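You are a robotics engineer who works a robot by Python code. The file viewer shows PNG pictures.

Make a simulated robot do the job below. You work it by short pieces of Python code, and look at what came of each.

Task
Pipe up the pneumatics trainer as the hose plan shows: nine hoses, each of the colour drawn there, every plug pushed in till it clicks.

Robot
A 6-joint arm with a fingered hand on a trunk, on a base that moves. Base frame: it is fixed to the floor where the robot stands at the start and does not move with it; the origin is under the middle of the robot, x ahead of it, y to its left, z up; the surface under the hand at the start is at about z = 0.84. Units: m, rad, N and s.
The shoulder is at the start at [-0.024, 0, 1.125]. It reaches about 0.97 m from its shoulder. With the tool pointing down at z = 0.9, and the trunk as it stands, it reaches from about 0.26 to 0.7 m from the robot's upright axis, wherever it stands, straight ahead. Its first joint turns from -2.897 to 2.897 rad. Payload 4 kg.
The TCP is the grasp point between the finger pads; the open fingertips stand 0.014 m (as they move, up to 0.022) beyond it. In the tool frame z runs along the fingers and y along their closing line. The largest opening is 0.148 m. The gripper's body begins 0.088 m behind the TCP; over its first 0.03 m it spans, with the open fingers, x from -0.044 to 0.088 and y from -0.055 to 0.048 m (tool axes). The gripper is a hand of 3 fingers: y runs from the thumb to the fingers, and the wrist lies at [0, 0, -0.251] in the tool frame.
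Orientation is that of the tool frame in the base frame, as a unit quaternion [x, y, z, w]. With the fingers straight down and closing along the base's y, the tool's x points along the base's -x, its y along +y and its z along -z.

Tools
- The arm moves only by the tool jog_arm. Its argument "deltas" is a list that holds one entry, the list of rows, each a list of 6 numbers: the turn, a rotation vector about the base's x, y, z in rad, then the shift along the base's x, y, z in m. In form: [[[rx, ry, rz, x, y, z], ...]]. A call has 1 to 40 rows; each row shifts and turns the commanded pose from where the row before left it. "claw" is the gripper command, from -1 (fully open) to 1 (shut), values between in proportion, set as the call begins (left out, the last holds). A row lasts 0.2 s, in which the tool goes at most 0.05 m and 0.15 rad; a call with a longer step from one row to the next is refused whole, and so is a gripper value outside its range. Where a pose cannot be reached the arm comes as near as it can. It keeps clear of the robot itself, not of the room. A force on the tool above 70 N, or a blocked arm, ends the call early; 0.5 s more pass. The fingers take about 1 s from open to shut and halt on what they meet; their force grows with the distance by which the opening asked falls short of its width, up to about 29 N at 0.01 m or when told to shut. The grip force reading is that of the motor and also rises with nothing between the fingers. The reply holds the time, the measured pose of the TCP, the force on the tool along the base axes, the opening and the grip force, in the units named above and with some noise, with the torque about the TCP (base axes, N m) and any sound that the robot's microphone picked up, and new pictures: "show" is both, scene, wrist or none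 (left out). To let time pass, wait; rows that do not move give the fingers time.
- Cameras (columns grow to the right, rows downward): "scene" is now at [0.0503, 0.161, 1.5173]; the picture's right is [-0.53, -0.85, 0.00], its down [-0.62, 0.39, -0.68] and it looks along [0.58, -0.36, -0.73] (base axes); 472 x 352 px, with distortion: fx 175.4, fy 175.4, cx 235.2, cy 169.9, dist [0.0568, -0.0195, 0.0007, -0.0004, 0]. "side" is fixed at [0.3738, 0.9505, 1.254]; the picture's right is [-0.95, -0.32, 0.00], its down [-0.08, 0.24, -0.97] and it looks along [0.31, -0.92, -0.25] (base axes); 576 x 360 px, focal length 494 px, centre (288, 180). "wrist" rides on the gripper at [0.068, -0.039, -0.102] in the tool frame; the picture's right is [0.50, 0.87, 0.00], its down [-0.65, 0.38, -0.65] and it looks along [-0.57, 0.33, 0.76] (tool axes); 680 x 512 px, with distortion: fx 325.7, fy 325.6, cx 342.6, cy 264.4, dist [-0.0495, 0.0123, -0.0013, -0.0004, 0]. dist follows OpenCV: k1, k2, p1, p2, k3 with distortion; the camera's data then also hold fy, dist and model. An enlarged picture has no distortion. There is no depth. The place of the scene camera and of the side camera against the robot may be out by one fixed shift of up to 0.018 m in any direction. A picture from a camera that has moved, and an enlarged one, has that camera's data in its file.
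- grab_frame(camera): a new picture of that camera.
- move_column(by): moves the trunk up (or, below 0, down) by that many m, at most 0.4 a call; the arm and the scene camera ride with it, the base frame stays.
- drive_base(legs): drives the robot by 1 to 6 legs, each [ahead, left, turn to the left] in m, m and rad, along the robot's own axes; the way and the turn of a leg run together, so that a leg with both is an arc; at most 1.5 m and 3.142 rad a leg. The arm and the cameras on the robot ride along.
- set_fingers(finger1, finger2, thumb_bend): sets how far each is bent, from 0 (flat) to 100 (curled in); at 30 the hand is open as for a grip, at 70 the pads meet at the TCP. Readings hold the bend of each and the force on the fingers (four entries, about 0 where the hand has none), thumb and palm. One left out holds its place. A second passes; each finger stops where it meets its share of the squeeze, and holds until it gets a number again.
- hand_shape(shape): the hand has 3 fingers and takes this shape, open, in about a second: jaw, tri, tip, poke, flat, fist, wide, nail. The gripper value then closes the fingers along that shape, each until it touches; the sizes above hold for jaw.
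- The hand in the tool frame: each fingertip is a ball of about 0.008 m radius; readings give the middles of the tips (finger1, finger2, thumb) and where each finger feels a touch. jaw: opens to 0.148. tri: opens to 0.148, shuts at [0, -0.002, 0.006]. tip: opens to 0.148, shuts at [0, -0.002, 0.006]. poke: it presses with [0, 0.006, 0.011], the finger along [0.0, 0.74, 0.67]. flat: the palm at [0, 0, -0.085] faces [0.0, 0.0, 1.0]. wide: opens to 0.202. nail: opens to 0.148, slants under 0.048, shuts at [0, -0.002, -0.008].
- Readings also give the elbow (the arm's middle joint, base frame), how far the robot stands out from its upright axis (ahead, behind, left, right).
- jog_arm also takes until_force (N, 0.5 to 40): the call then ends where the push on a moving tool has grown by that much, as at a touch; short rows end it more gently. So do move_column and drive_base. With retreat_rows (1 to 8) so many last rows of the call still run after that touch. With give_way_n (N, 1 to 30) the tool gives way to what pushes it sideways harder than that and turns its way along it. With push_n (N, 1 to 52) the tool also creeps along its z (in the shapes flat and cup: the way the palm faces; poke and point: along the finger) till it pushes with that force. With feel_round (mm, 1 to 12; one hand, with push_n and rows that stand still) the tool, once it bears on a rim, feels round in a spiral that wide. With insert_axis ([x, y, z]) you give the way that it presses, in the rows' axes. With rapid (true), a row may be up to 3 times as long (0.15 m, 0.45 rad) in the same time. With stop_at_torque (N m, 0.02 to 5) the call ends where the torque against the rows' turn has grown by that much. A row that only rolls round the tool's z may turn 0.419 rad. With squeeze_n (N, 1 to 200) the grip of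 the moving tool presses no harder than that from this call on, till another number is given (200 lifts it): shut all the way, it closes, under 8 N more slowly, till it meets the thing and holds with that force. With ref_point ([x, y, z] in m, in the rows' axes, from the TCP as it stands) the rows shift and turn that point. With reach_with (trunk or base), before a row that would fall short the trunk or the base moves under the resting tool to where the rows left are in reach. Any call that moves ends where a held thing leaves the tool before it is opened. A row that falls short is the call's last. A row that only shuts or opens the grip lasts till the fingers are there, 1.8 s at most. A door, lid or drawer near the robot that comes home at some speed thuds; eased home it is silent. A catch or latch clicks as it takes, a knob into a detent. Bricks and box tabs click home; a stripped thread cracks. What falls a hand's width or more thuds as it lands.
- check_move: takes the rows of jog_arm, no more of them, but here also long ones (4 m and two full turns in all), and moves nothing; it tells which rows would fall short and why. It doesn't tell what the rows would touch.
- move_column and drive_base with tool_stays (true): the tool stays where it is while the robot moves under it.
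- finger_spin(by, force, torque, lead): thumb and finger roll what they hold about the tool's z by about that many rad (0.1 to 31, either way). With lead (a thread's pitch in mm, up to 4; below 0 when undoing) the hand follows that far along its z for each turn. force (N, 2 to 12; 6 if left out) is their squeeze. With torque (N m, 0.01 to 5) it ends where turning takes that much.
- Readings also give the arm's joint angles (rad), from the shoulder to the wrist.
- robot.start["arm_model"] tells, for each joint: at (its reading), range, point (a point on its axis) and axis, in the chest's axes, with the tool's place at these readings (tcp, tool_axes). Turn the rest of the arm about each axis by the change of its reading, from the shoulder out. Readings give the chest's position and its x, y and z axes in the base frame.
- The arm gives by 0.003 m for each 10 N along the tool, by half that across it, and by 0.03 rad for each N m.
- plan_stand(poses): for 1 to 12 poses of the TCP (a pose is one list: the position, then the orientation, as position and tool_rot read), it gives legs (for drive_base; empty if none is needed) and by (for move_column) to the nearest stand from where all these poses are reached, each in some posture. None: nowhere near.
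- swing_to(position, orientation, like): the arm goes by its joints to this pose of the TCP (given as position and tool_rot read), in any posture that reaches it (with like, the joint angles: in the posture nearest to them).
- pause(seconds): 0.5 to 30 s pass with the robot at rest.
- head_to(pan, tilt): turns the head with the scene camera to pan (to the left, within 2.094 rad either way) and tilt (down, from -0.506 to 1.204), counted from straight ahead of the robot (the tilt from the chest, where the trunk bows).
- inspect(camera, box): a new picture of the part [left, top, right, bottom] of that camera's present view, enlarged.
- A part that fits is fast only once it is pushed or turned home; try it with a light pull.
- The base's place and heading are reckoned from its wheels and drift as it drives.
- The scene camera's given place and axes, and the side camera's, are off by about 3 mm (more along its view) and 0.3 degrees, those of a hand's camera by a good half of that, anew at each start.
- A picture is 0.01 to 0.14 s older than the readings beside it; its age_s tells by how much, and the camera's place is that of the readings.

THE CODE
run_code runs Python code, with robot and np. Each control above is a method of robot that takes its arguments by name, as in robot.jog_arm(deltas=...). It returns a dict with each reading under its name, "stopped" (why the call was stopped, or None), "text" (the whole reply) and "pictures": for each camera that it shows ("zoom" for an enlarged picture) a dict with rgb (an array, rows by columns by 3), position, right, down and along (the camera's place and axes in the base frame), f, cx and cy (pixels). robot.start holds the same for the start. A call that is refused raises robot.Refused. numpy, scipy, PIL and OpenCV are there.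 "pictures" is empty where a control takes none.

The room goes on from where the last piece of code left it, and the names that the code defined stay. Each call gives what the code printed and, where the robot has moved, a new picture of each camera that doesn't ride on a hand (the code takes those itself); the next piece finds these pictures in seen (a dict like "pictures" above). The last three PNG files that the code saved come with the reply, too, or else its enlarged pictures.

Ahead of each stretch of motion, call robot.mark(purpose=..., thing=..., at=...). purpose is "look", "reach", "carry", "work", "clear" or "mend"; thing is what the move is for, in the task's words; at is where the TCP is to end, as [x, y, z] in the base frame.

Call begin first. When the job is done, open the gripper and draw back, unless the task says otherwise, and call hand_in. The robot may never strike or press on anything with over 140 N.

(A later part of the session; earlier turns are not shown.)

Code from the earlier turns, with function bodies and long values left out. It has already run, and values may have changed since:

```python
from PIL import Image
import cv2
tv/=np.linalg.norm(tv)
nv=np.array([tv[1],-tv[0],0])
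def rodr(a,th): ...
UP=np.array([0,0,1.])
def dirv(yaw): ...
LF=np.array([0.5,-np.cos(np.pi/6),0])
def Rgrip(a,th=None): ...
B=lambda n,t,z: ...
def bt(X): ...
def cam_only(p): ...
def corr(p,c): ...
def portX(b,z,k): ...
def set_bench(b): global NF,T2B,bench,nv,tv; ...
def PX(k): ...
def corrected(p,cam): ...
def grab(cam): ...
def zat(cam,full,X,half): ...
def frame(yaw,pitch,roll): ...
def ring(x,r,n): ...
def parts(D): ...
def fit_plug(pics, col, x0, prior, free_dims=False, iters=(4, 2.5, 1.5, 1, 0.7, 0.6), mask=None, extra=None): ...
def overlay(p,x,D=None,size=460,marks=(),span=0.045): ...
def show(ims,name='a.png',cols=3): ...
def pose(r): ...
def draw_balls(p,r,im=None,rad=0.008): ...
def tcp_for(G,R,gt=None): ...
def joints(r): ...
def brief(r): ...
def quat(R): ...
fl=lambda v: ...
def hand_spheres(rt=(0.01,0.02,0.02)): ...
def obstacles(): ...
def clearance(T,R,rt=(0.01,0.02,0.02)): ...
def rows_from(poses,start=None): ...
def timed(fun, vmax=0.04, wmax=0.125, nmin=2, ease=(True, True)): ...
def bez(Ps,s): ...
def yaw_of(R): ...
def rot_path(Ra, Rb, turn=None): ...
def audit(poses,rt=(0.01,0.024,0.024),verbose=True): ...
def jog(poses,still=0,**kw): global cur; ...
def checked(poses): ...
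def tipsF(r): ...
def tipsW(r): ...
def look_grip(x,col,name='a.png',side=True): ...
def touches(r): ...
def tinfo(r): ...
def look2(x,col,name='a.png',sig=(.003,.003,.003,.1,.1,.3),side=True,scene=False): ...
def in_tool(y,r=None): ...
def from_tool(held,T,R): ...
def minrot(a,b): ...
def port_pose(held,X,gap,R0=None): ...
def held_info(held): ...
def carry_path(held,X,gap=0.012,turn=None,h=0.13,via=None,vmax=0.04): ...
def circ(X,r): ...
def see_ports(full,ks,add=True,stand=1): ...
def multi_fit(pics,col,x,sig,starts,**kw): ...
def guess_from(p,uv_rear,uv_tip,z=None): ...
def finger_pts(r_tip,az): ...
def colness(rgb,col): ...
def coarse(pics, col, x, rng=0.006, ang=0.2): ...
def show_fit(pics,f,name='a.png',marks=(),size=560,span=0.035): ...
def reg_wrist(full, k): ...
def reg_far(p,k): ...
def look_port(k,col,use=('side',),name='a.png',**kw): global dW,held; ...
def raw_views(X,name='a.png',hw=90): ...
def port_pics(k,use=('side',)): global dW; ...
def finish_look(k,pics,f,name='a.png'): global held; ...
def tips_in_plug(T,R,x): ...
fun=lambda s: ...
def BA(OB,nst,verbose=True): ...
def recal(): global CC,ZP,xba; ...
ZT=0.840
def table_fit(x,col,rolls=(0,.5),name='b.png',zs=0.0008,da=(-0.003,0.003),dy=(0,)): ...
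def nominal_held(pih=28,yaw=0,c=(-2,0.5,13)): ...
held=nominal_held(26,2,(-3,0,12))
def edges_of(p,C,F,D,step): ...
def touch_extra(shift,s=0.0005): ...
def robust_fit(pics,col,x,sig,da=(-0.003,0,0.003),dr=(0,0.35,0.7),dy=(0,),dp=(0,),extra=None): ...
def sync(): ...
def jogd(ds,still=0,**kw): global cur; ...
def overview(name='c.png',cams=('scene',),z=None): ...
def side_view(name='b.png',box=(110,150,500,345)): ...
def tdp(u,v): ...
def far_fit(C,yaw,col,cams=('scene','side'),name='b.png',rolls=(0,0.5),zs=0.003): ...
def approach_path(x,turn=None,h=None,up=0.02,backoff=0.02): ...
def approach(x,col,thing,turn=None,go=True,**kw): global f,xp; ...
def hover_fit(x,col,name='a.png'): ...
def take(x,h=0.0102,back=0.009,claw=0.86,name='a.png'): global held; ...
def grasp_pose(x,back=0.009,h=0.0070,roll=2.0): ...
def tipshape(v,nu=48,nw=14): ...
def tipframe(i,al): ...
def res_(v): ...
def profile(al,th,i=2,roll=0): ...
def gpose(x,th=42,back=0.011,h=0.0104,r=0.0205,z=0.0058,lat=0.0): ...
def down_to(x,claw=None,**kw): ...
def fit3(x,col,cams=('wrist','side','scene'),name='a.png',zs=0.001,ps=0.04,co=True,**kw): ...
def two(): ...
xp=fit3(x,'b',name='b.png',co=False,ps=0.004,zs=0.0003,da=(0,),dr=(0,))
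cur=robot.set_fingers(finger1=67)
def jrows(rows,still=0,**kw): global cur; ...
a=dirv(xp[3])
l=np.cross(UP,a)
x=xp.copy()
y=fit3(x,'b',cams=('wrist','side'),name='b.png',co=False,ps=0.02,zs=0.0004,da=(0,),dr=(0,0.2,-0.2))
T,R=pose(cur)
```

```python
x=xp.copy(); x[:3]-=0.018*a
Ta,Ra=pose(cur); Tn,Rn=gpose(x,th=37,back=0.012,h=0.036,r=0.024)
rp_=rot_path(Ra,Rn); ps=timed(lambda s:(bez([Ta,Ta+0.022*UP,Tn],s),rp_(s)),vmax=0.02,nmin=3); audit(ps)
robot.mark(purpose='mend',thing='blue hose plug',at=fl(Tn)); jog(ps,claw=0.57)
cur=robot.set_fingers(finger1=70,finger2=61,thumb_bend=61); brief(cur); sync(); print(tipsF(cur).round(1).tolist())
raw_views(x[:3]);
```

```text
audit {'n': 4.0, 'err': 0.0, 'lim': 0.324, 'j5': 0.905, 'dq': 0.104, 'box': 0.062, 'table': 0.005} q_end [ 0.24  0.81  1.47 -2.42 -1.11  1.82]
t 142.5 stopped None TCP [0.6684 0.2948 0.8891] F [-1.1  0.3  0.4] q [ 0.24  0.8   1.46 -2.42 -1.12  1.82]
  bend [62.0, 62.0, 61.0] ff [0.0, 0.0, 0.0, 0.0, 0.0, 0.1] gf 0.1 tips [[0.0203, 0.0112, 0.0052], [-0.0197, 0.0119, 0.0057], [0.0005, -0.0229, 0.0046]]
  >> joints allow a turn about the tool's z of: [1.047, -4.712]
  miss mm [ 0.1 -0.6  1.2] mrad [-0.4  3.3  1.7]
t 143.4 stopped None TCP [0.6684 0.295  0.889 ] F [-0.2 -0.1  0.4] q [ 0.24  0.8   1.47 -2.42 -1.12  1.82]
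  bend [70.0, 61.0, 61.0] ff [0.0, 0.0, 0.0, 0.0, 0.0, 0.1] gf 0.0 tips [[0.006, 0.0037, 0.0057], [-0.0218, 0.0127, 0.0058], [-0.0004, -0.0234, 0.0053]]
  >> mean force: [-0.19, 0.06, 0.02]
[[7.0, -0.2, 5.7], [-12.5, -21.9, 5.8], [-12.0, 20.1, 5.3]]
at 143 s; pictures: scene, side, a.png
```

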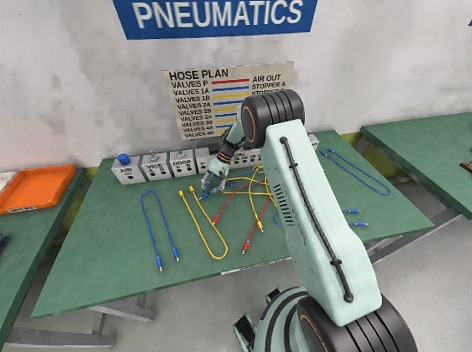

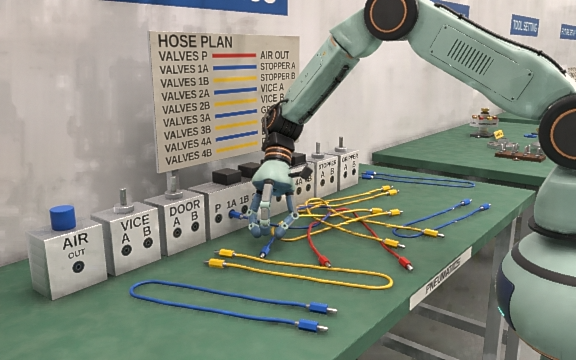

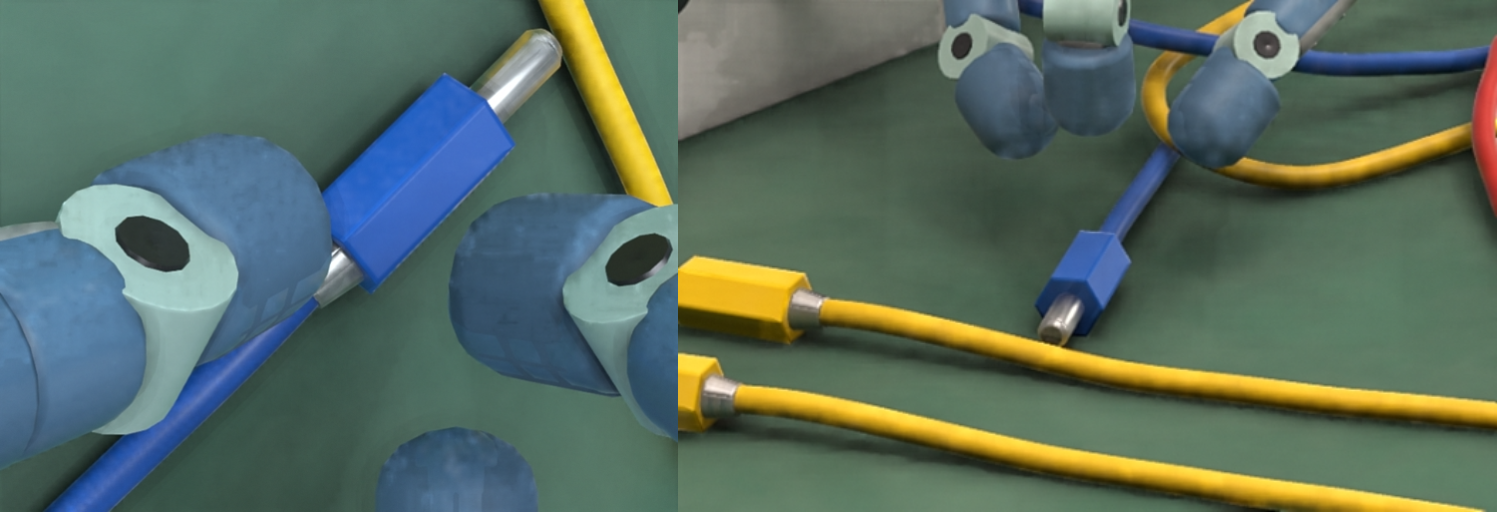

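```python
x=xp.copy(); x[2]=ZT+0.007; x[4]=0; xp=fit3(x,'b',name='b.png',ps=0.004,zs=0.0003,dr=(0,))
def roll_down(x,th=33,h=0.0102,back=0.012,lat=0.0012,side=0.0045):
    tf=tipsF(cur); r=-(tf[1,0]+tf[2,0])*1e-3
    Tg,Rg=gpose(x,th=th,h=h,back=back,r=0.0243,lat=lat); Ta,Ra=pose(cur); rp=rot_path(Ra,Rg); l=np.cross(UP,dirv(x[3]))
    ps=timed(lambda s:(bez([Ta,Tg+0.018*UP,Tg+0.008*UP,Tg],s),rp(min(1,s/0.7))),vmax=0.014,nmin=3)+[(Tg,Rg),(Tg+0.5*side*l,Rg),(Tg+side*l,Rg)]; audit(ps)
    jog(ps); tinfo(cur); sync(); print(tips_in_plug(*pose(cur),x).round(1).tolist(),'h',((tipsW(cur)[:,2]-ZT)*1e3).round(1))
robot.mark(purpose='reach',thing='blue hose plug',at=fl(gpose(xp,th=33)[0])); roll_down(xp)
T,R=pose(cur); raw_views(T+R@[0,0,0.01]);
```

```text
plug [0.6585 0.3126 0.8467] [118.7   0.1  -1.1] [133, 106, 86] 0.33
audit {'n': 7.0, 'err': 0.0, 'lim': 0.396, 'j5': 1.018, 'dq': 0.045, 'box': 0.061, 'table': -0.001} q_end [ 0.2   0.81  1.51 -2.46 -1.02  1.82]
t 145.3 stopped None TCP [0.6563 0.3073 0.8635] F [1.7 0.2 3.1] q [ 0.19  0.81  1.51 -2.46 -1.02  1.83]
  bend [70.0, 61.0, 61.0] ff [4.1, 0.0, 0.0, 0.1, 0.0, 0.0] gf 2.0 tips [[0.006, 0.0037, 0.0057], [-0.0218, 0.0127, 0.0058], [0.0004, -0.0248, 0.0064]]
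  >> touch: [[0.0037, 0.0055, 0.015], -, -]
  >> joints allow a turn about the tool's z of: [1.047, -4.712]
  miss mm [0.4 1.8 1.8] mrad [-0.4 -1.5 -8.5]
  touch f1 [ 6.  -2.9 15. ] h 14.2
[[5.2, 2.6, 15.2], [-11.3, -19.0, 4.5], [-10.3, 24.5, 4.2]] h [21.9 11.2 10.9]
at 146 s; pictures: scene, side, b.png, a.png
```

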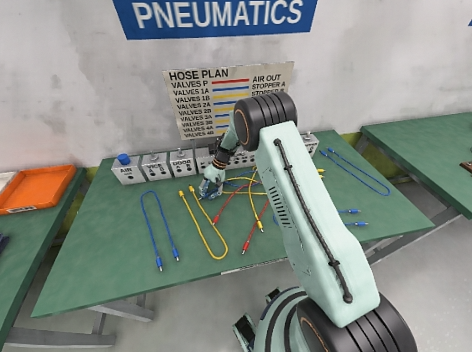

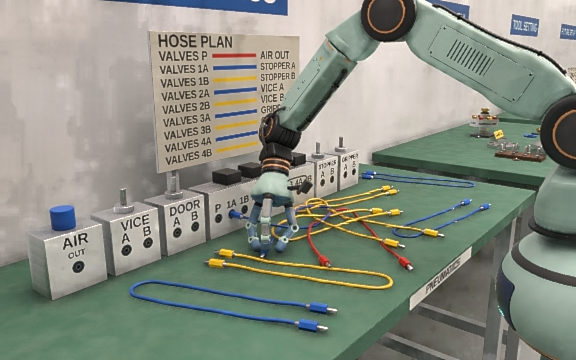

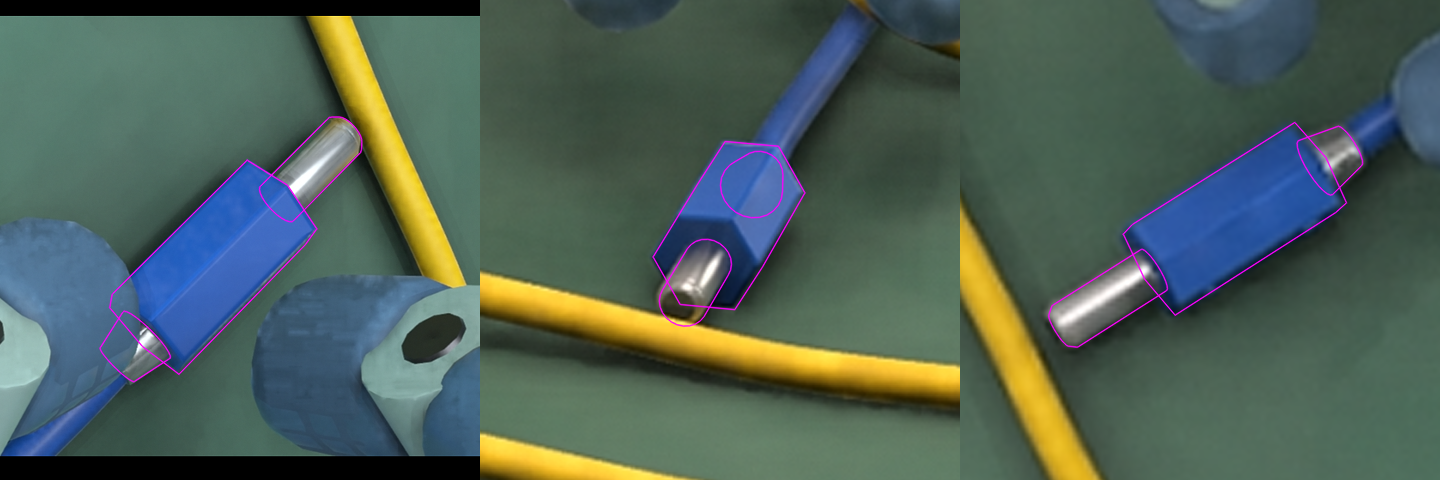

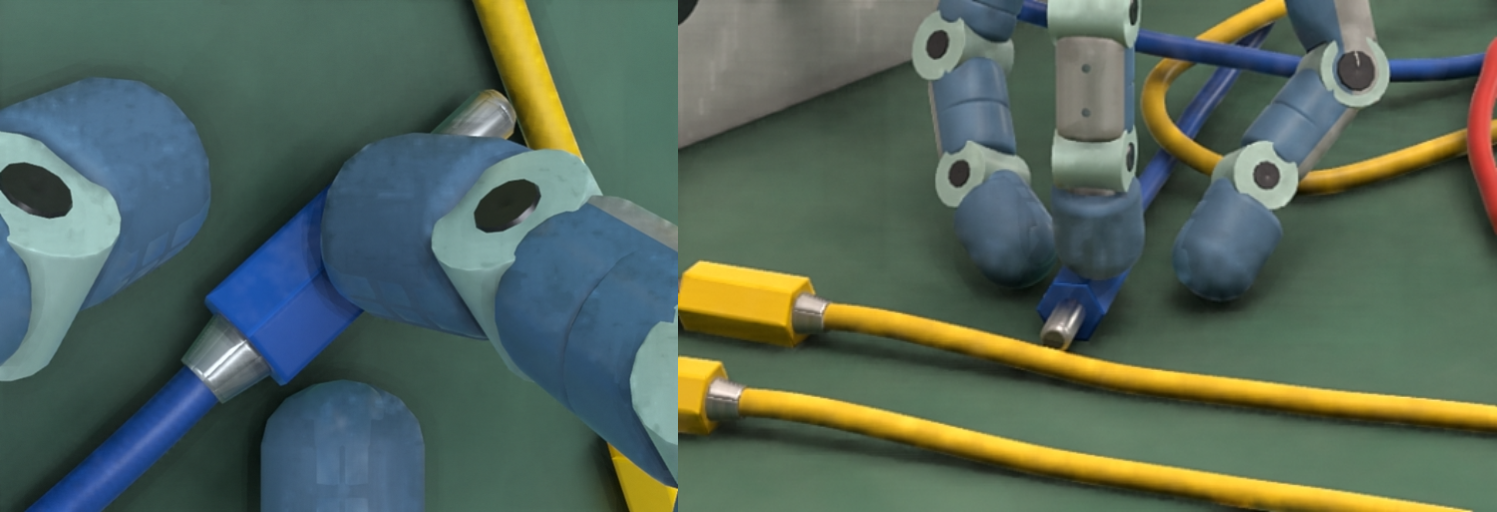

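```python
a=dirv(xp[3]); l=np.cross(UP,a)
jrows([np.r_[0,0,0,0.002*l],np.r_[0,0,0,0.0015*l]])
print(tips_in_plug(*pose(cur),xp).round(1).tolist(),'h',((tipsW(cur)[:,2]-ZT)*1e3).round(1))
T,R=pose(cur); raw_views(T+R@[0,0,0.01]);
```

```text
t 146.8 stopped None TCP [0.6538 0.3041 0.8637] F [-0.3 -0.9  4.7] q [ 0.2   0.8   1.52 -2.46 -1.01  1.82]
  bend [69.0, 61.0, 61.0] ff [5.2, 0.1, 0.0, 0.1, 0.0, 0.1] gf 2.5 tips [[0.0085, 0.0026, 0.0061], [-0.0218, 0.0127, 0.0058], [0.0004, -0.0248, 0.0064]]
  >> touch: [[0.0052, 0.0072, 0.0163], -, -]
  >> joints allow a turn about the tool's z of: [1.047, -4.712]
  touch f1 [ 8.1 -3.6 16.3] h 14.4
  moved [-4.  -2.6  0. ]
[[6.4, 9.5, 15.8], [-11.7, -14.3, 4.5], [-10.7, 29.3, 4.2]] h [22.5 11.2 10.9]
at 148 s; pictures: scene, side, a.png
```

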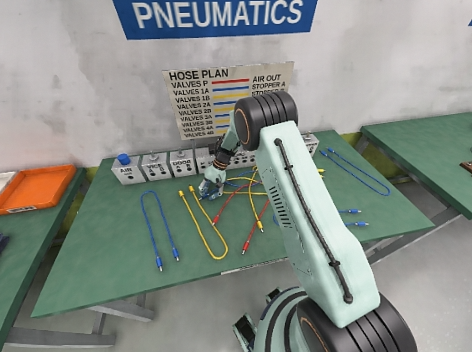

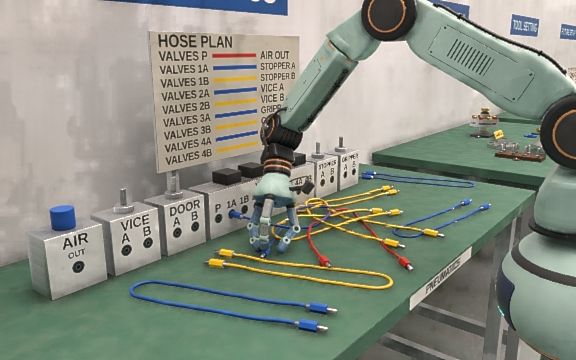

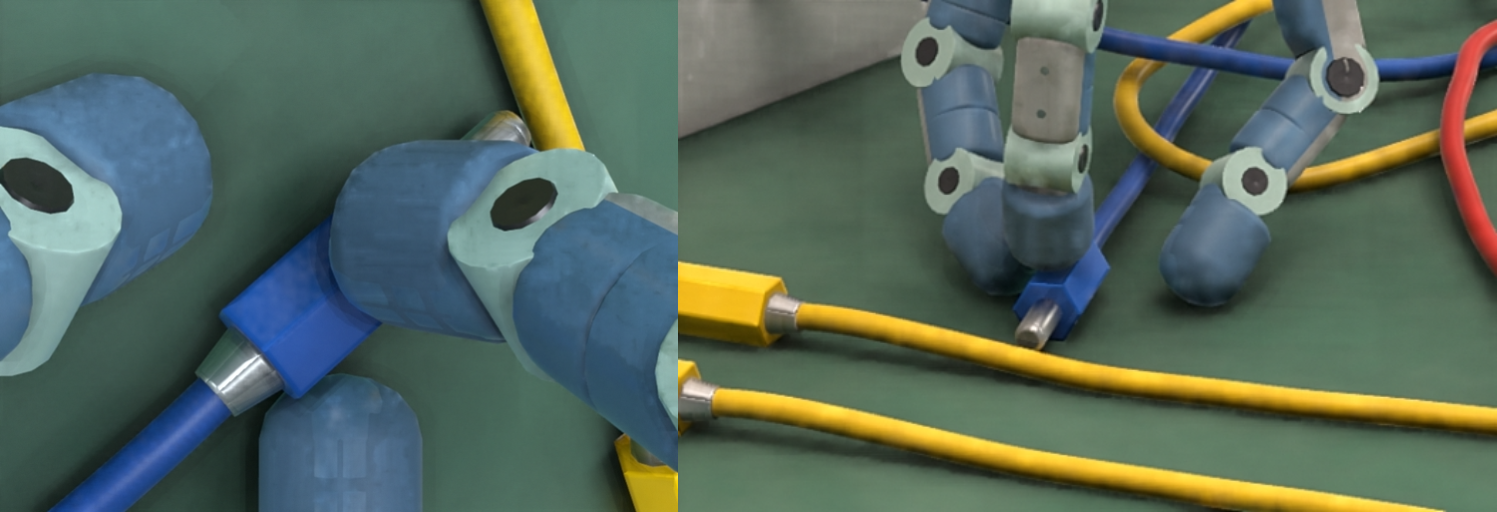

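```python
T,R=pose(cur); Xv=T+R@[0,0,0.01]
def two(): 
    ps=[zat('wrist',grab('wrist'),pose(cur)[0]+pose(cur)[1]@[0,0,0.01],90),zat('side',grab('side'),Xv,30)]
    return [cv2.resize(p['rgb'],(int(p['rgb'].shape[1]*400/p['rgb'].shape[0]),400))[:, :640] for p in ps]
i0=two()
jrows([np.r_[0,0,0,-0.003*l],np.r_[0,0,0,-0.003*l]]); i1=two(); print(tips_in_plug(*pose(cur),xp).round(1).tolist(),'h',((tipsW(cur)[:,2]-ZT)*1e3).round(1))
jrows([np.r_[0,0,0,-0.002*l],np.r_[0,0,0,-0.002*l]]); i2=two(); print(tips_in_plug(*pose(cur),xp).round(1).tolist(),'h',((tipsW(cur)[:,2]-ZT)*1e3).round(1))
Image.fromarray(np.concatenate([np.concatenate(i,1) for i in (i0,i1,i2)],0)).save('a.png')
```

```text
t 149.2 stopped None TCP [0.6591 0.308  0.8618] F [0.1 0.1 0.8] q [ 0.19  0.82  1.49 -2.46 -1.02  1.83]
  bend [70.0, 61.0, 61.0] ff [0.5, 0.3, 0.0, 0.0, 0.3, 0.0] gf 0.3 tips [[0.0059, 0.0048, 0.0049], [-0.0208, 0.0137, 0.0058], [0.0004, -0.0248, 0.0064]]
  >> touch: [[0.0019, 0.0094, 0.0138], -, -]
  >> joints allow a turn about the tool's z of: [1.047, -4.712]
  touch f1 [ 6.3 -7.2 13.8] h 13.7
  moved [ 5.8  3.5 -0.5]
[[5.1, -0.5, 15.7], [-10.2, -21.4, 4.8], [-10.4, 22.5, 3.8]] h [22.4 11.5 10.5]
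t 150.3 stopped None TCP [0.6619 0.3096 0.8623] F [-0.3 -0.3 -0.5] q [ 0.19  0.83  1.48 -2.47 -1.03  1.84]
  bend [70.0, 61.0, 61.0] ff [0.2, 0.0, 0.0, 0.0, 0.1, 0.1] gf 0.2 tips [[0.0074, 0.0044, 0.0056], [-0.0214, 0.0123, 0.0062], [0.0004, -0.0248, 0.0064]]
  >> joints allow a turn about the tool's z of: [1.047, -4.712]
  moved [ 2.5 -0.1 -0.2]
[[5.1, -1.6, 15.5], [-12.3, -22.7, 3.5], [-11.6, 20.4, 3.6]] h [22.2 10.2 10.3]
at 150 s; pictures: scene, side, a.png
```

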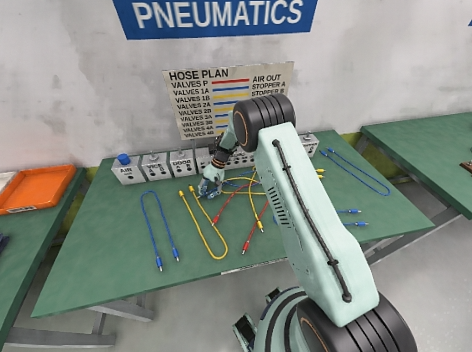

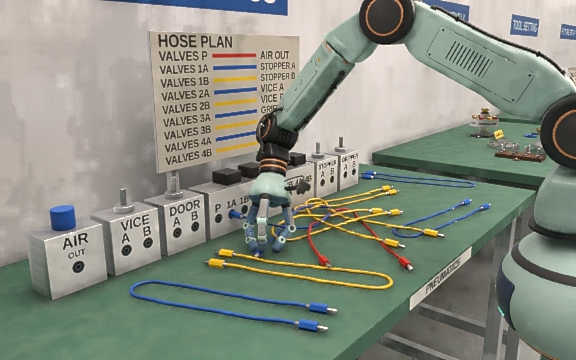

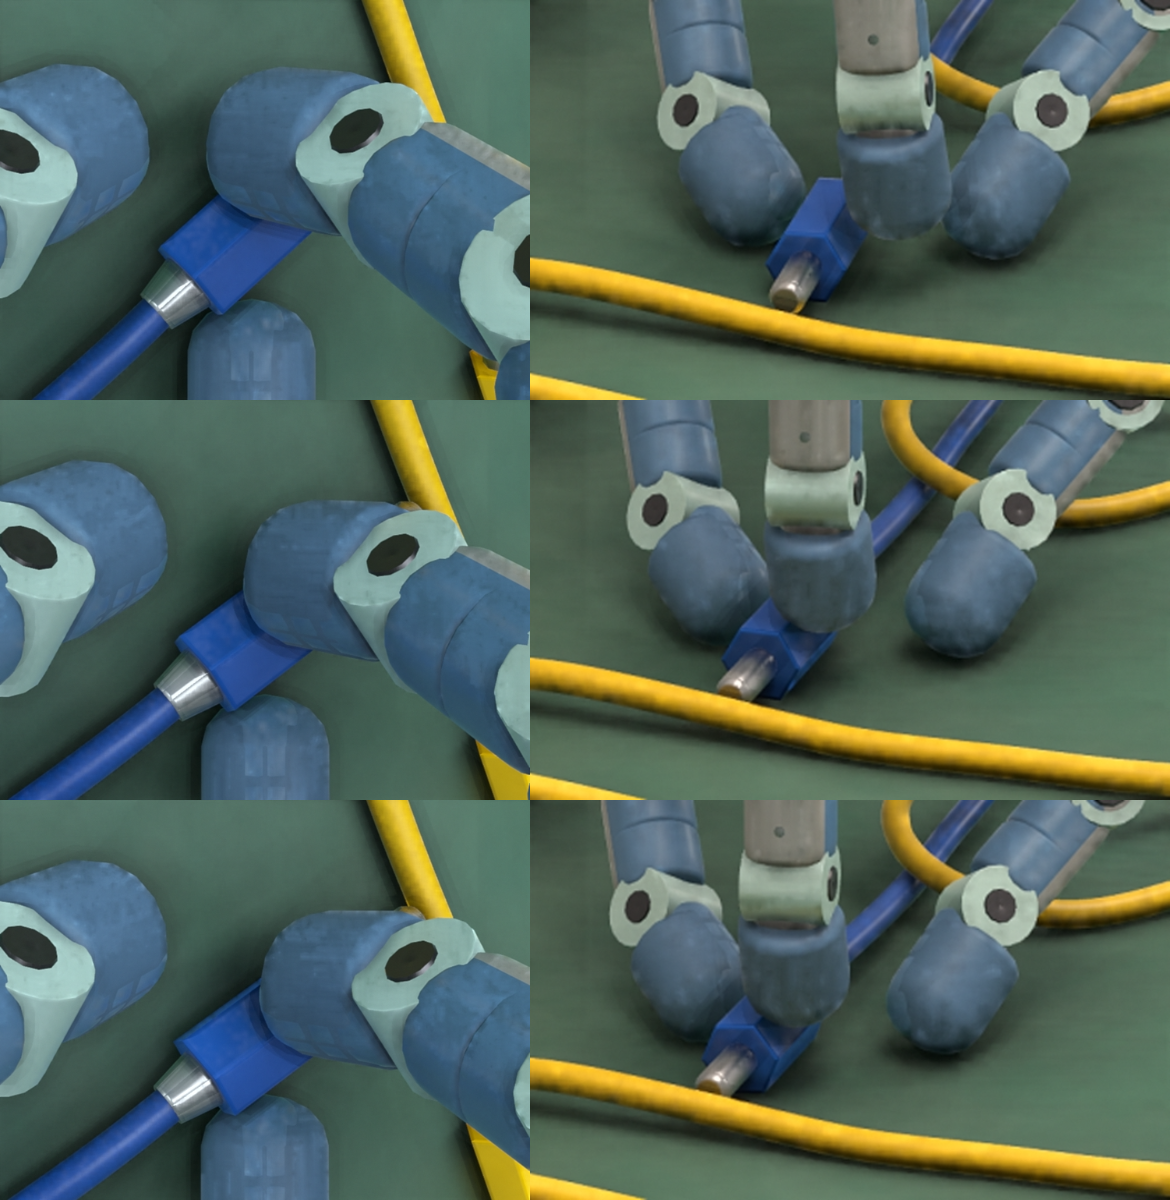

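```python
x=xp.copy(); x[:3]-=0.007*l; x[3]-=0.1
Ta,Ra=pose(cur); Tn,Rn=gpose(x,th=46,back=0.024,h=0.034)
rp_=rot_path(Ra,Rn); ps=timed(lambda s:(bez([Ta,Ta+0.022*UP,Tn],s),rp_(s)),vmax=0.02,nmin=3); audit(ps)
robot.mark(purpose='mend',thing='blue hose plug',at=fl(Tn)); jog(ps,claw=0.66); sync()
xp=fit3(x,'b',name='b.png',ps=0.004,zs=0.0003,dr=(0,),dy=(-0.1,0,0.1))
```

```text
audit {'n': 4.0, 'err': 0.0, 'lim': 0.436, 'j5': 1.063, 'dq': 0.074, 'box': 0.039, 'table': 0.007} q_end [ 0.29  0.87  1.43 -2.28 -1.21  1.75]
t 151.6 stopped None TCP [0.6727 0.2982 0.8852] F [0.4 0.  0.8] q [ 0.29  0.87  1.44 -2.28 -1.2   1.75]
  bend [63.0, 63.0, 63.0] ff [0.0, 0.1, 0.1, 0.0, 0.0, 0.0] gf 0.0 tips [[0.0179, 0.0102, 0.0062], [-0.0177, 0.0103, 0.0055], [0.0004, -0.0209, 0.0064]]
  >> joints allow a turn about the tool's z of: [1.222, -4.712]
  miss mm [-0.1  1.7 -0.2] mrad [-3.4 -8.   5.3]
plug [0.6669 0.3167 0.8466] [113.4  -0.2  -0.3] [116, 109, 87] 0.35
at 152 s; pictures: scene, side, b.png
```

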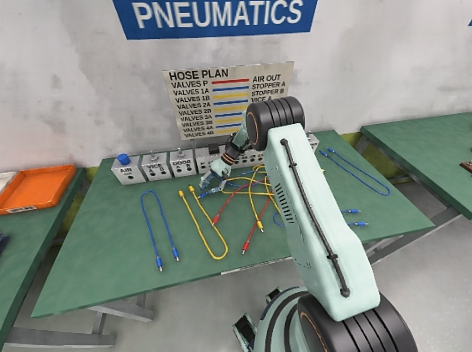

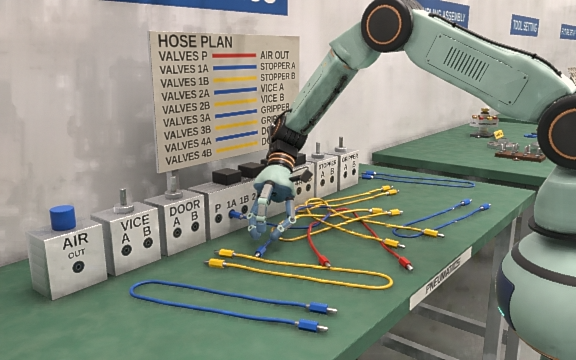

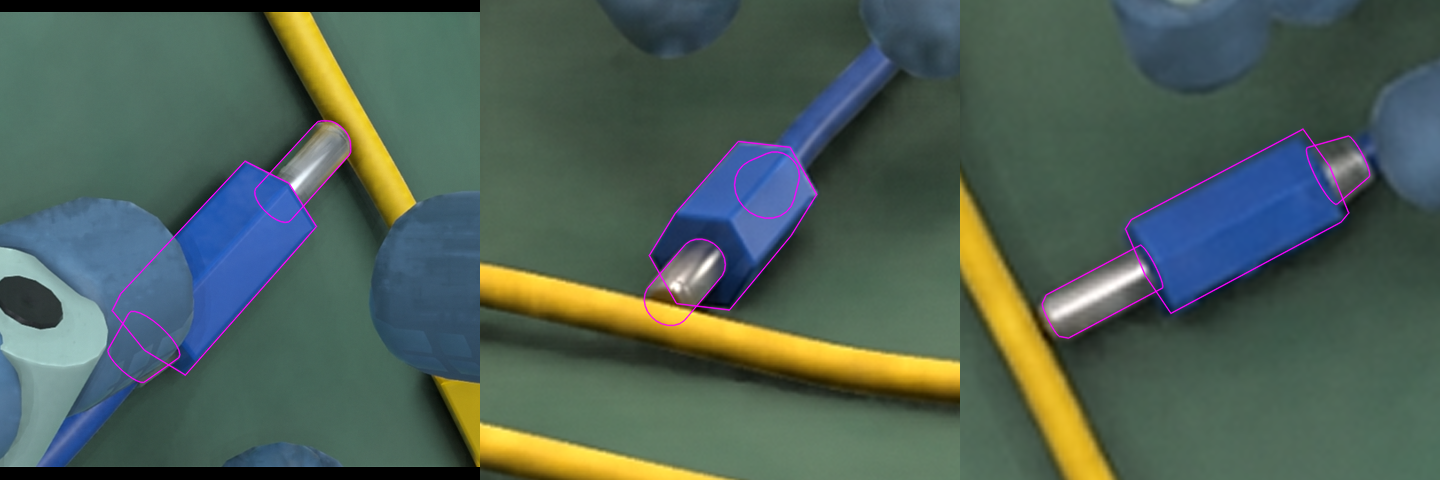

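```python
def seat(lo=1.3):
    for i in range(3):
        ft=cur['finger forces'][4]
        if ft>=lo: break
        d=1.2 if ft<0.25 else 0.7
        jogd([(0,0,-d)])
def pinch(f1=67,f2=67,th=67,name='a.png'):
    global cur
    cur=robot.set_fingers(finger1=f1,finger2=f2,thumb_bend=th); brief(cur); tinfo(cur); sync()
    print(tipsF(cur).round(1).tolist(),'h',((tipsW(cur)[:,2]-ZT)*1e3).round(1))
    T,R=pose(cur); return raw_views(T+R@[0,0,0.01],name)
robot.mark(purpose='reach',thing='blue hose plug',at=fl(gpose(xp,th=46)[0])); down_to(xp,th=46,h=0.0097,back=0.0100); seat()
pinch();
```

```text
audit {'n': 4.0, 'err': 0.0, 'lim': 0.581, 'j5': 1.175, 'dq': 0.019, 'box': 0.027, 'table': -0.002} q_end [ 0.27  0.92  1.42 -2.27 -1.18  1.74]
t 152.6 stopped None TCP [0.6703 0.3121 0.8599] F [-0.8 -0.5  2.4] q [ 0.26  0.92  1.42 -2.26 -1.18  1.74]
  bend [63.0, 63.0, 63.0] ff [0.0, 0.0, 0.1, 0.0, 1.5, 0.0] gf 0.1 tips [[0.0179, 0.0102, 0.0062], [-0.0177, 0.0103, 0.0055], [0.0001, -0.0201, 0.0068]]
  >> touch: [-, -, [-0.0049, -0.0219, 0.0145]]
  >> joints allow a turn about the tool's z of: [1.222, -4.712]
  miss mm [ 0.6  1.8 -1.2] mrad [ 2.4  2.9 -4. ]
  touch th [-15.2  16.5  14.5] h -1.1
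[[13.6, -0.1, 25.8], [-8.3, -17.9, 4.1], [-7.0, 17.4, 3.4]] h [32.4 10.7 10. ]
t 153.9 stopped None TCP [0.6703 0.3124 0.8599] F [-1.2 -0.   1.4] q [ 0.26  0.92  1.42 -2.26 -1.17  1.74]
  bend [67.0, 71.0, 61.0] ff [0.0, 6.0, 0.0, 0.0, 5.5, 0.0] gf 5.8 tips [[0.0126, 0.0067, 0.0056], [-0.0068, 0.0021, 0.0028], [0.0001, -0.0202, 0.0031]]
  >> mean force: [0.12, 0.11, 1.2]
  >> touch: [-, [-0.0078, -0.003, 0.0097], [-0.0036, -0.0164, 0.0049]]
  touch f2 [-8.3 -1.3  9.7] h 7.2
  touch th [-11.3  12.4   4.9] h 8.3
[[14.3, 0.5, 5.6], [-4.8, -5.2, 2.8], [-10.0, 17.5, 3.1]] h [28.3 16.4 12.5]
at 154 s; pictures: scene, side, a.png
```

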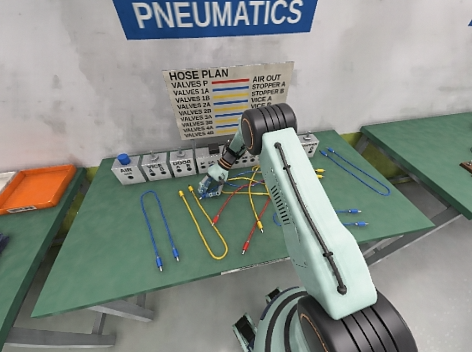

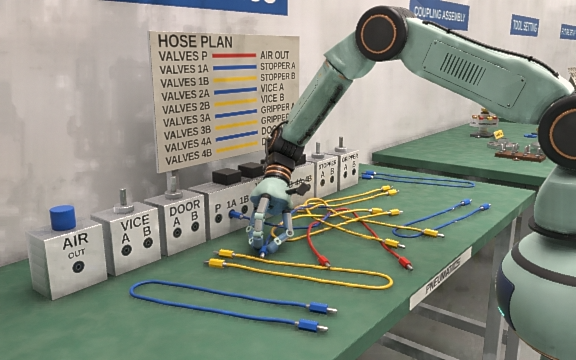

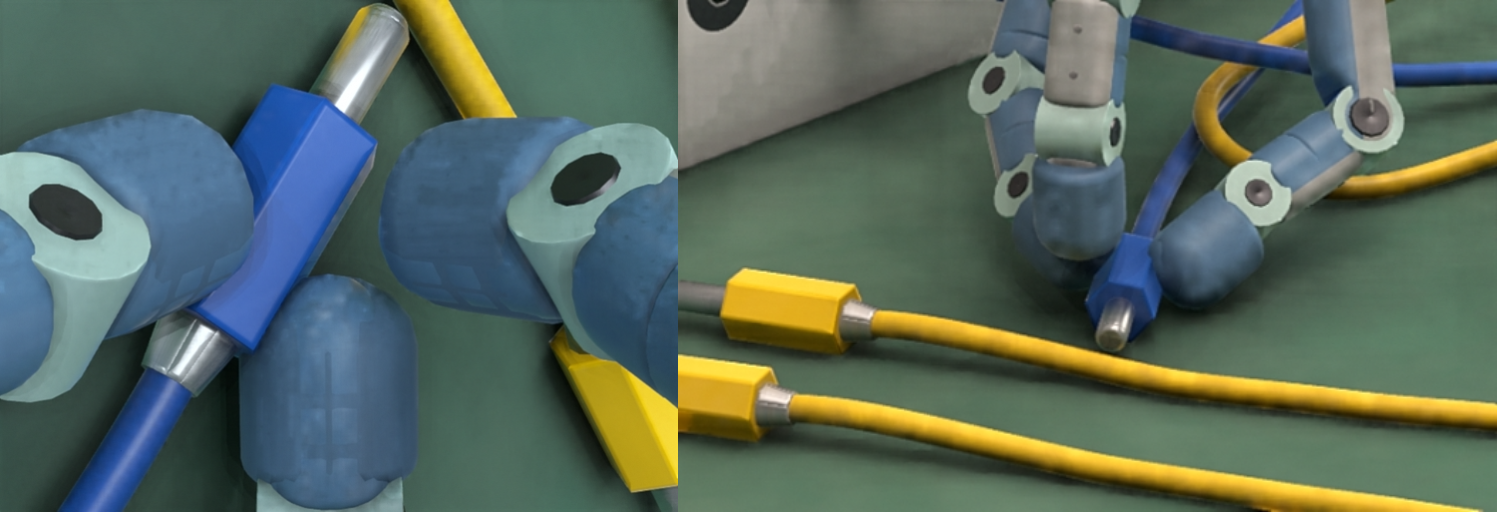

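```python
overview('c.png'); side_view('b.png'); print(bt(PX('SA')),bt(PX('1A')))
```

```text
[ 0.8064 -0.1022  0.8849] [0.8064 0.2598 0.8849]
at 154 s; pictures: c.png, b.png
```

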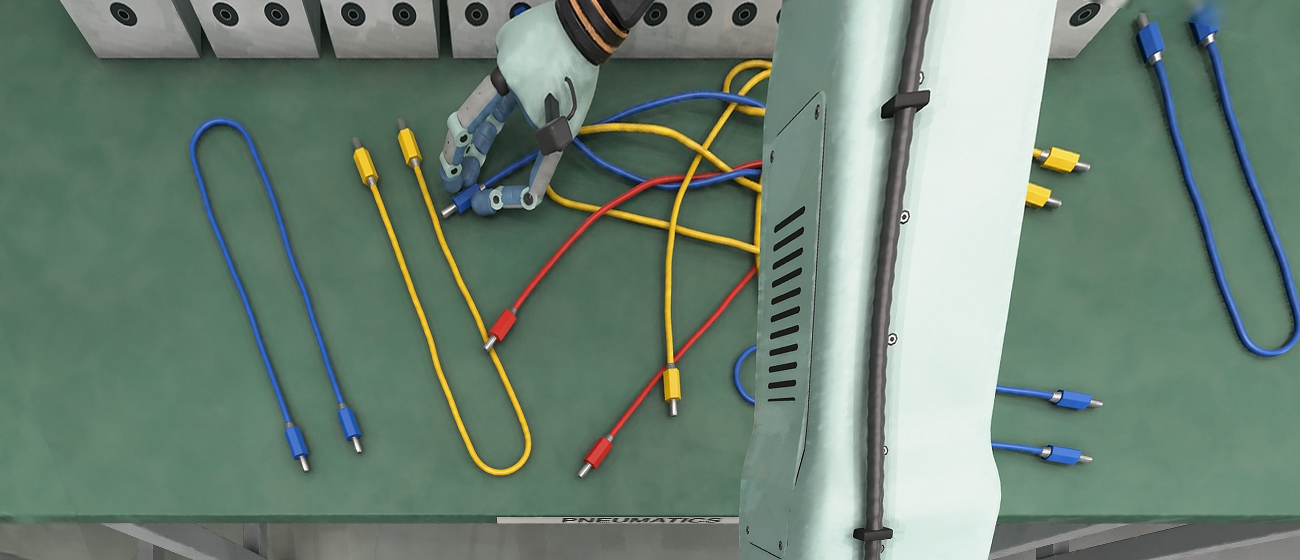

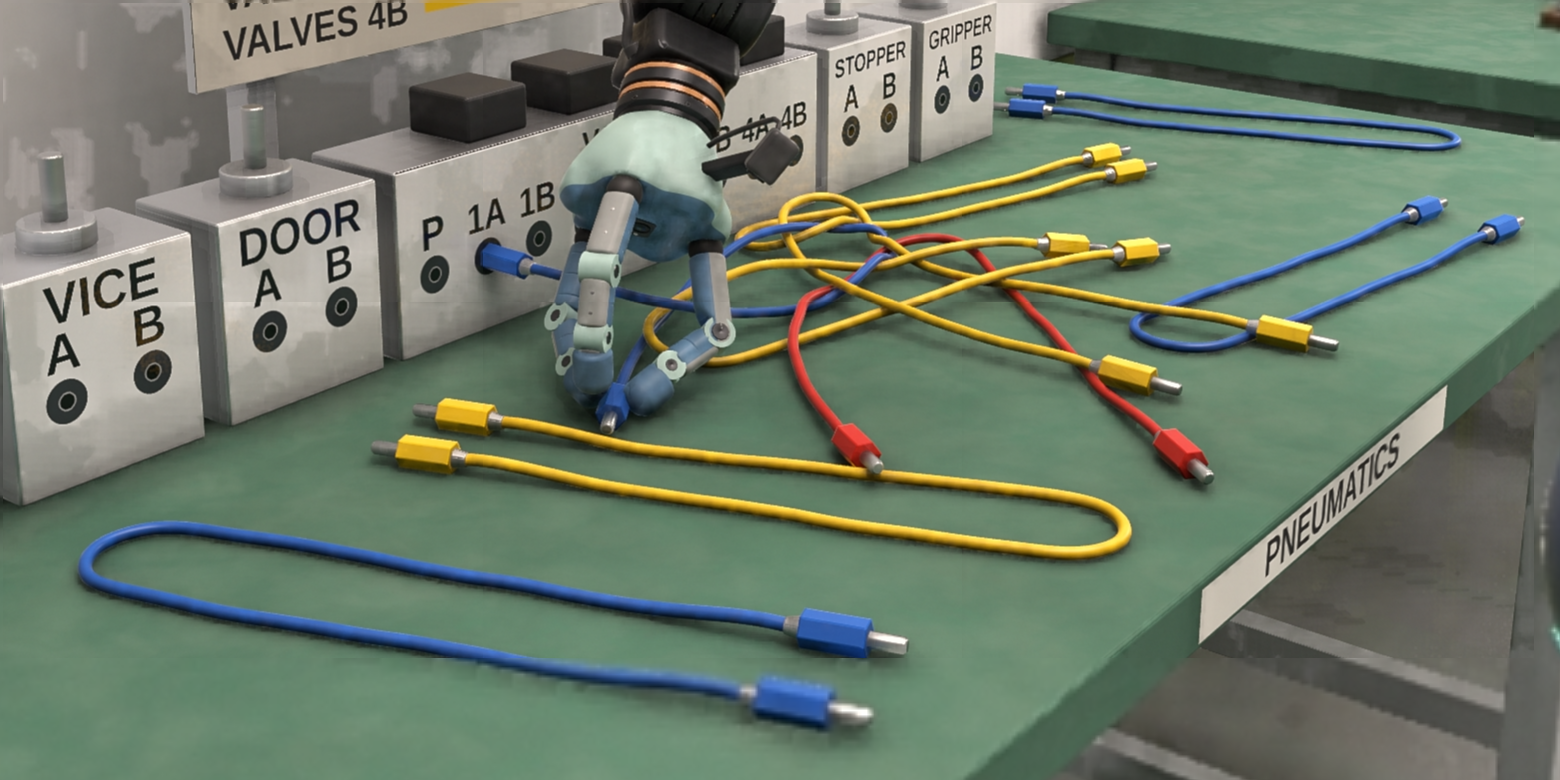

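```python
def hold_fit(col,x,cams=('wrist',),name='a.png',**kw):
    global held
    sync(); a=frame(*x[3:])[:,0]; pics=[zat(c,grab(c),np.array([x[:3]-0.025*a,x[:3]+0.035*a]) if c=='wrist' else x[:3],{'scene':36,'side':40,'wrist':70}[c]) for c in cams]
    f=robust_fit(pics,col,x,(.003,.003,.003,.12,.12,.3),**dict(dict(da=(-0.003,0,0.003),dr=(0,),dy=(-0.1,0,0.1),extra=touch_extra(np.zeros(3),0.001)),**kw)); show_fit(pics,f,name)
    held=in_tool(f['x']); held_info(held); return f
def pinch_guess(th=46,yaw=10,back=0.0095):
    T,R=pose(cur); tc=touches(cur); M=0.5*(tc[1]+tc[2]); c,F=nominal_held(90-th-3,yaw); F=F@rodr(np.array([1.,0,0]),-0.5-0.38)
    up=np.cross(F[:,0],LF); return (M+back*F[:,0]-0.002*up/np.linalg.norm(up),F)
held=pinch_guess(); f=hold_fit('b',from_tool(held,*pose(cur)),('wrist','side'))
```

```text
plug [0.6607 0.3139 0.8481] [124.3   0.1  -8.3] [123, 61] 0.34
held c [-6.7  7.  12.9] pitch-in-hand 44.1 yaw 11.2
   f2 touch in plug [-4.9 -7.6 -0. ] tip [ -8.2 -11.9   6.7]
   th touch in plug [-7.7  6.6  3.2] tip [-7.1 11.4  6.1]
at 154 s; pictures: a.png
```

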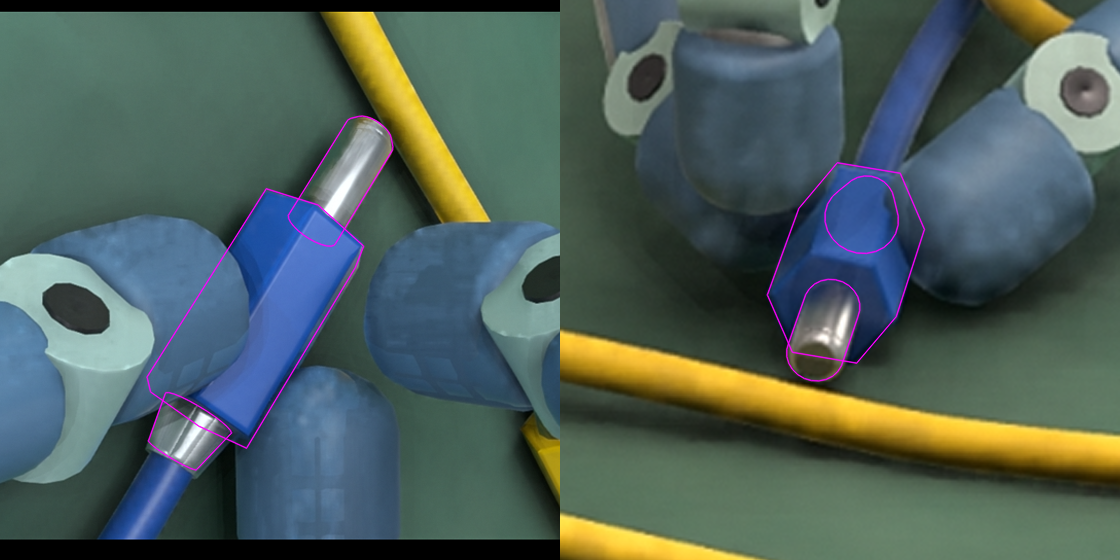

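```python
def ppose(held,C,yaw,pitch=0):
    a=frame(np.radians(yaw),np.radians(pitch),0)[:,0]; R0=Rgrip(dirv(np.radians(yaw)),np.radians(50))
    ax=R0@held[1][:,0]; R0=rodr(UP,np.radians(yaw)-np.arctan2(ax@tv,ax@nv))@R0; R=minrot(R0@held[1][:,0],a)@R0
    return C-R@held[0],R
def move_plug(ctrl,yaw,turn=None,pitch=0,vmax=0.03,wmax=0.11,ease=(True,True),r0=0.05,r1=0.95):
    Ta,Ra=pose(cur); Ca=Ta+Ra@held[0]; Tb,Rb=ppose(held,ctrl[-1],yaw,pitch); rp=rot_path(Ra,Rb,None if turn is None else np.radians(turn))
    def fun(s):
        u=np.clip((s-r0)/(r1-r0),0,1); R=rp(0.5*u+0.5*u*u*(3-2*u)); return bez([Ca]+list(ctrl),s)-R@held[0],R
    return timed(fun,vmax=vmax,wmax=wmax,ease=ease)
C0=from_tool(held,*pose(cur))[:3]
ps=move_plug([C0+0.05*UP,B(0.64,0.27,ZT+0.07),B(0.65,0.13,ZT+0.07)],45,vmax=0.025); au=audit(ps); c=checked(ps)
if au['lim']>0.03 and au['box']>0.01 and 'every row is in reach' in c['text']:
    robot.mark(purpose='carry',thing='blue hose plug',at=fl(PX('SA')-0.05*nv)); jog(ps); tinfo(cur); sync()
    T,R=pose(cur); raw_views(T+R@[0,0,0.01]); side_view('b.png')
```

```text
audit {'n': 16.0, 'err': 0.0, 'lim': 0.211, 'j5': 0.684, 'dq': 0.133, 'box': 0.038, 'table': 0.01} q_end [ 0.56  0.44  2.34 -1.01 -0.7   1.37]
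check: every row is in reach | fingertips at the last pose, as now bent (base frame): [[0.665, -0.113, 0.928], [0.651, -0.122, 0.916], [0.643, -0.101, 0.913]]
t 156.3 stopped stopped in row 10: the held thing left the tool; the commanded pose is now the measured one TCP [0.655  0.2552 0.9129] F [-0.1  0.5  0.6] q [ 0.36  0.56  2.08 -1.56 -0.77  1.6 ]
  bend [67.0, 67.0, 62.0] ff [0.1, 0.1, 0.0, 0.0, 0.1, 0.0] gf 0.1 tips [[0.0126, 0.0067, 0.0056], [-0.0108, 0.0071, 0.0063], [0.0002, -0.017, 0.0021]]
  >> joints allow a turn about the tool's z of: [1.396, -4.538]
  >> stopped in row 10: the held thing left the tool; the commanded pose is now the measured one
  miss mm [  5.1 133.5 -10.9] mrad [  7.4  10.  581.1]
at 156 s; pictures: scene, side, a.png, b.png
```

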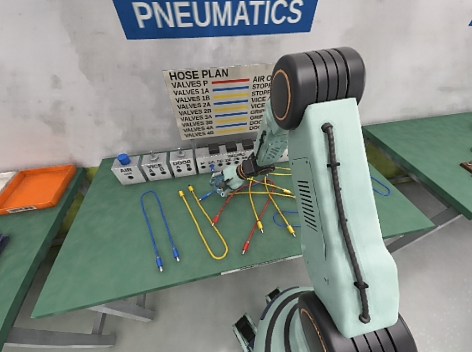

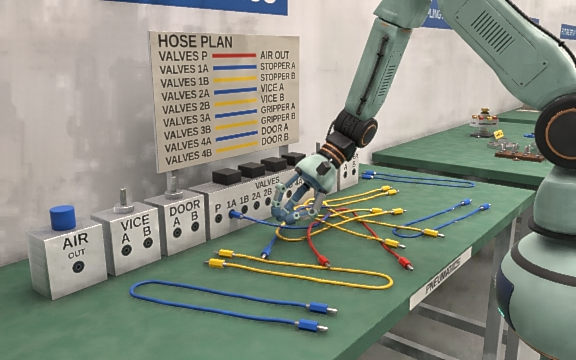

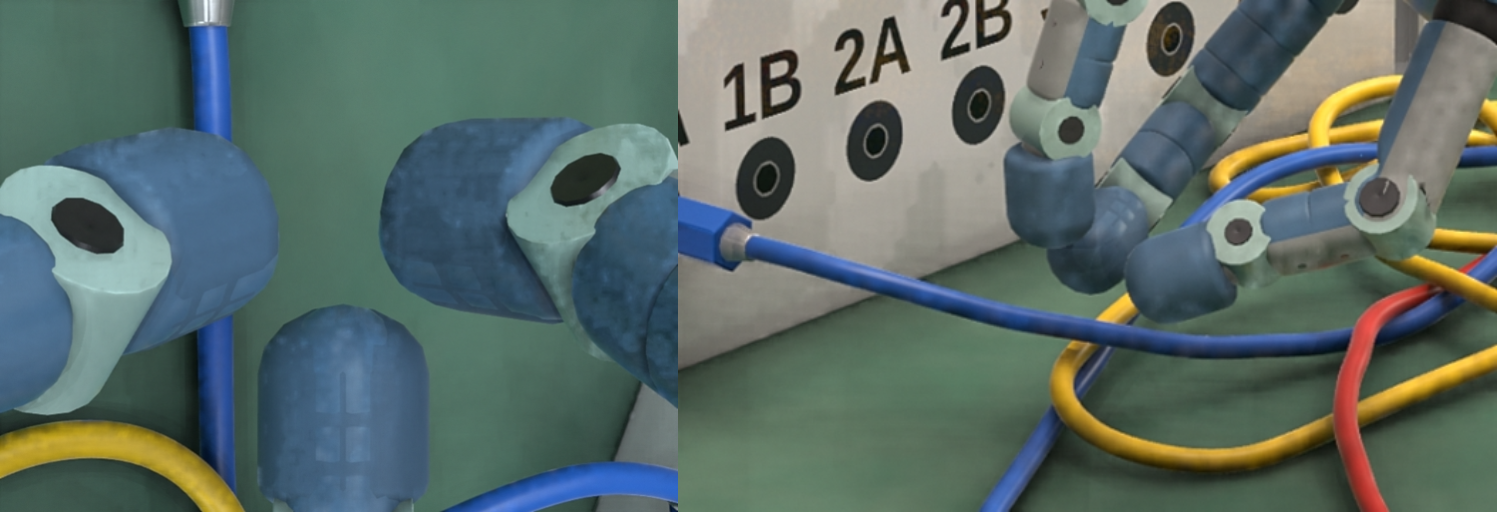

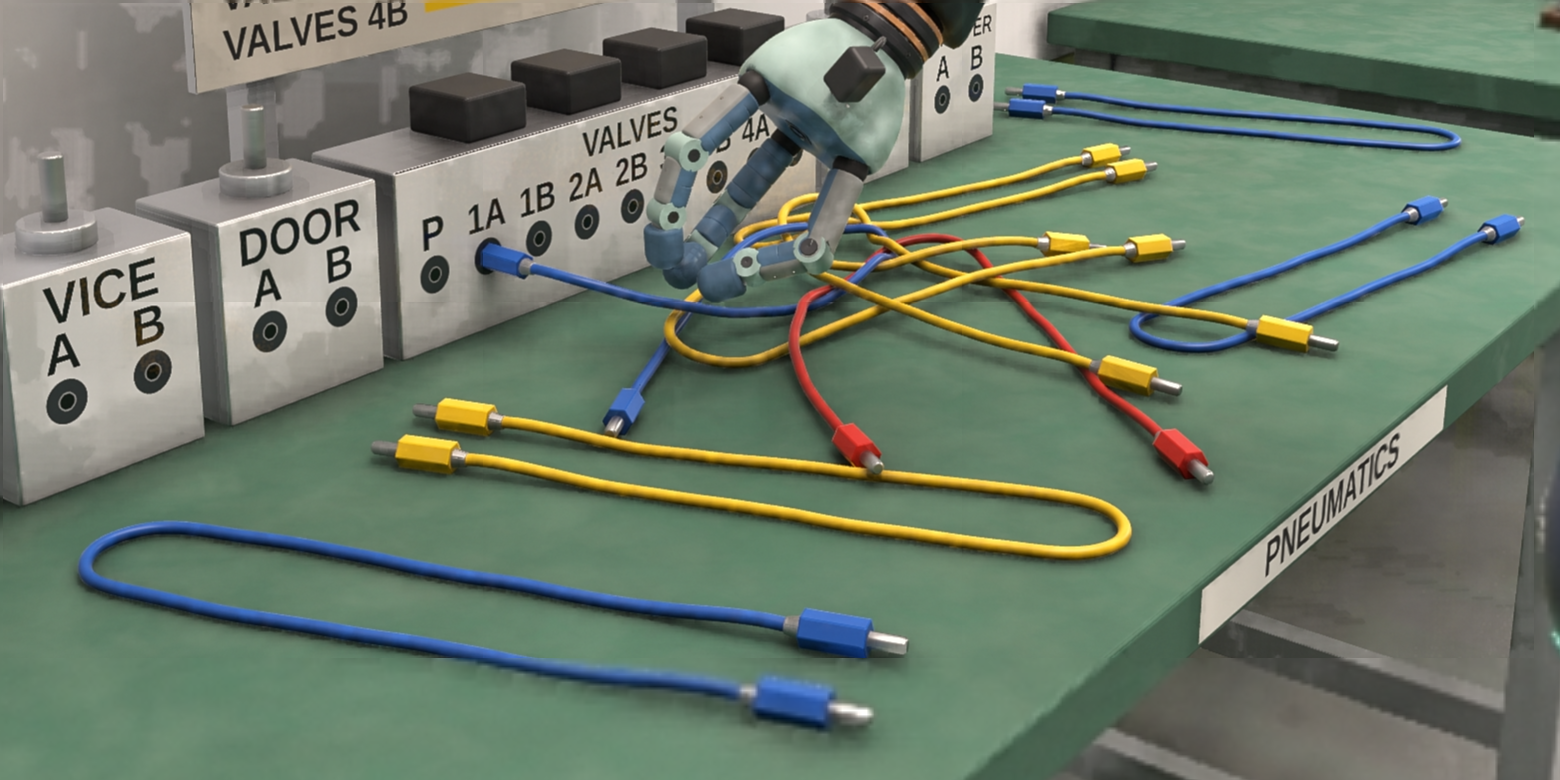

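```python
x=np.r_[B(0.657,0.312,ZT+0.007),np.radians(122),0,0]; x=fit3(x,'b',name='b.png',ps=0.004,zs=0.0003,dr=(0,),dy=(-0.1,0,0.1))
Ta,Ra=pose(cur); Tn,Rn=gpose(x,th=14,back=0.018,h=0.034)
rp_=rot_path(Ra,Rn); ps=timed(lambda s:(bez([Ta,Tn+0.02*UP,Tn],s),rp_(s)),vmax=0.03,nmin=3); au=audit(ps); print(audit([gpose(x,th=14,back=0.0065)]) and '')
xp=x
```

```text
plug [0.6546 0.3135 0.8464] [118.    0.1   0.2] [174, 104, 88] 0.31
audit {'n': 10.0, 'err': 0.0, 'lim': 0.067, 'j5': 0.739, 'dq': 0.183, 'box': 0.076, 'table': 0.022} q_end [ 0.07  0.67  1.6  -2.8  -0.81  2.17]
audit {'n': 1.0, 'err': 0.0, 'lim': 0.083, 'j5': 0.762, 'dq': 1.225, 'box': 0.082, 'table': -0.001} q_end [ 0.05  0.71  1.61 -2.78 -0.76  2.17]
at 156 s; pictures: b.png
```

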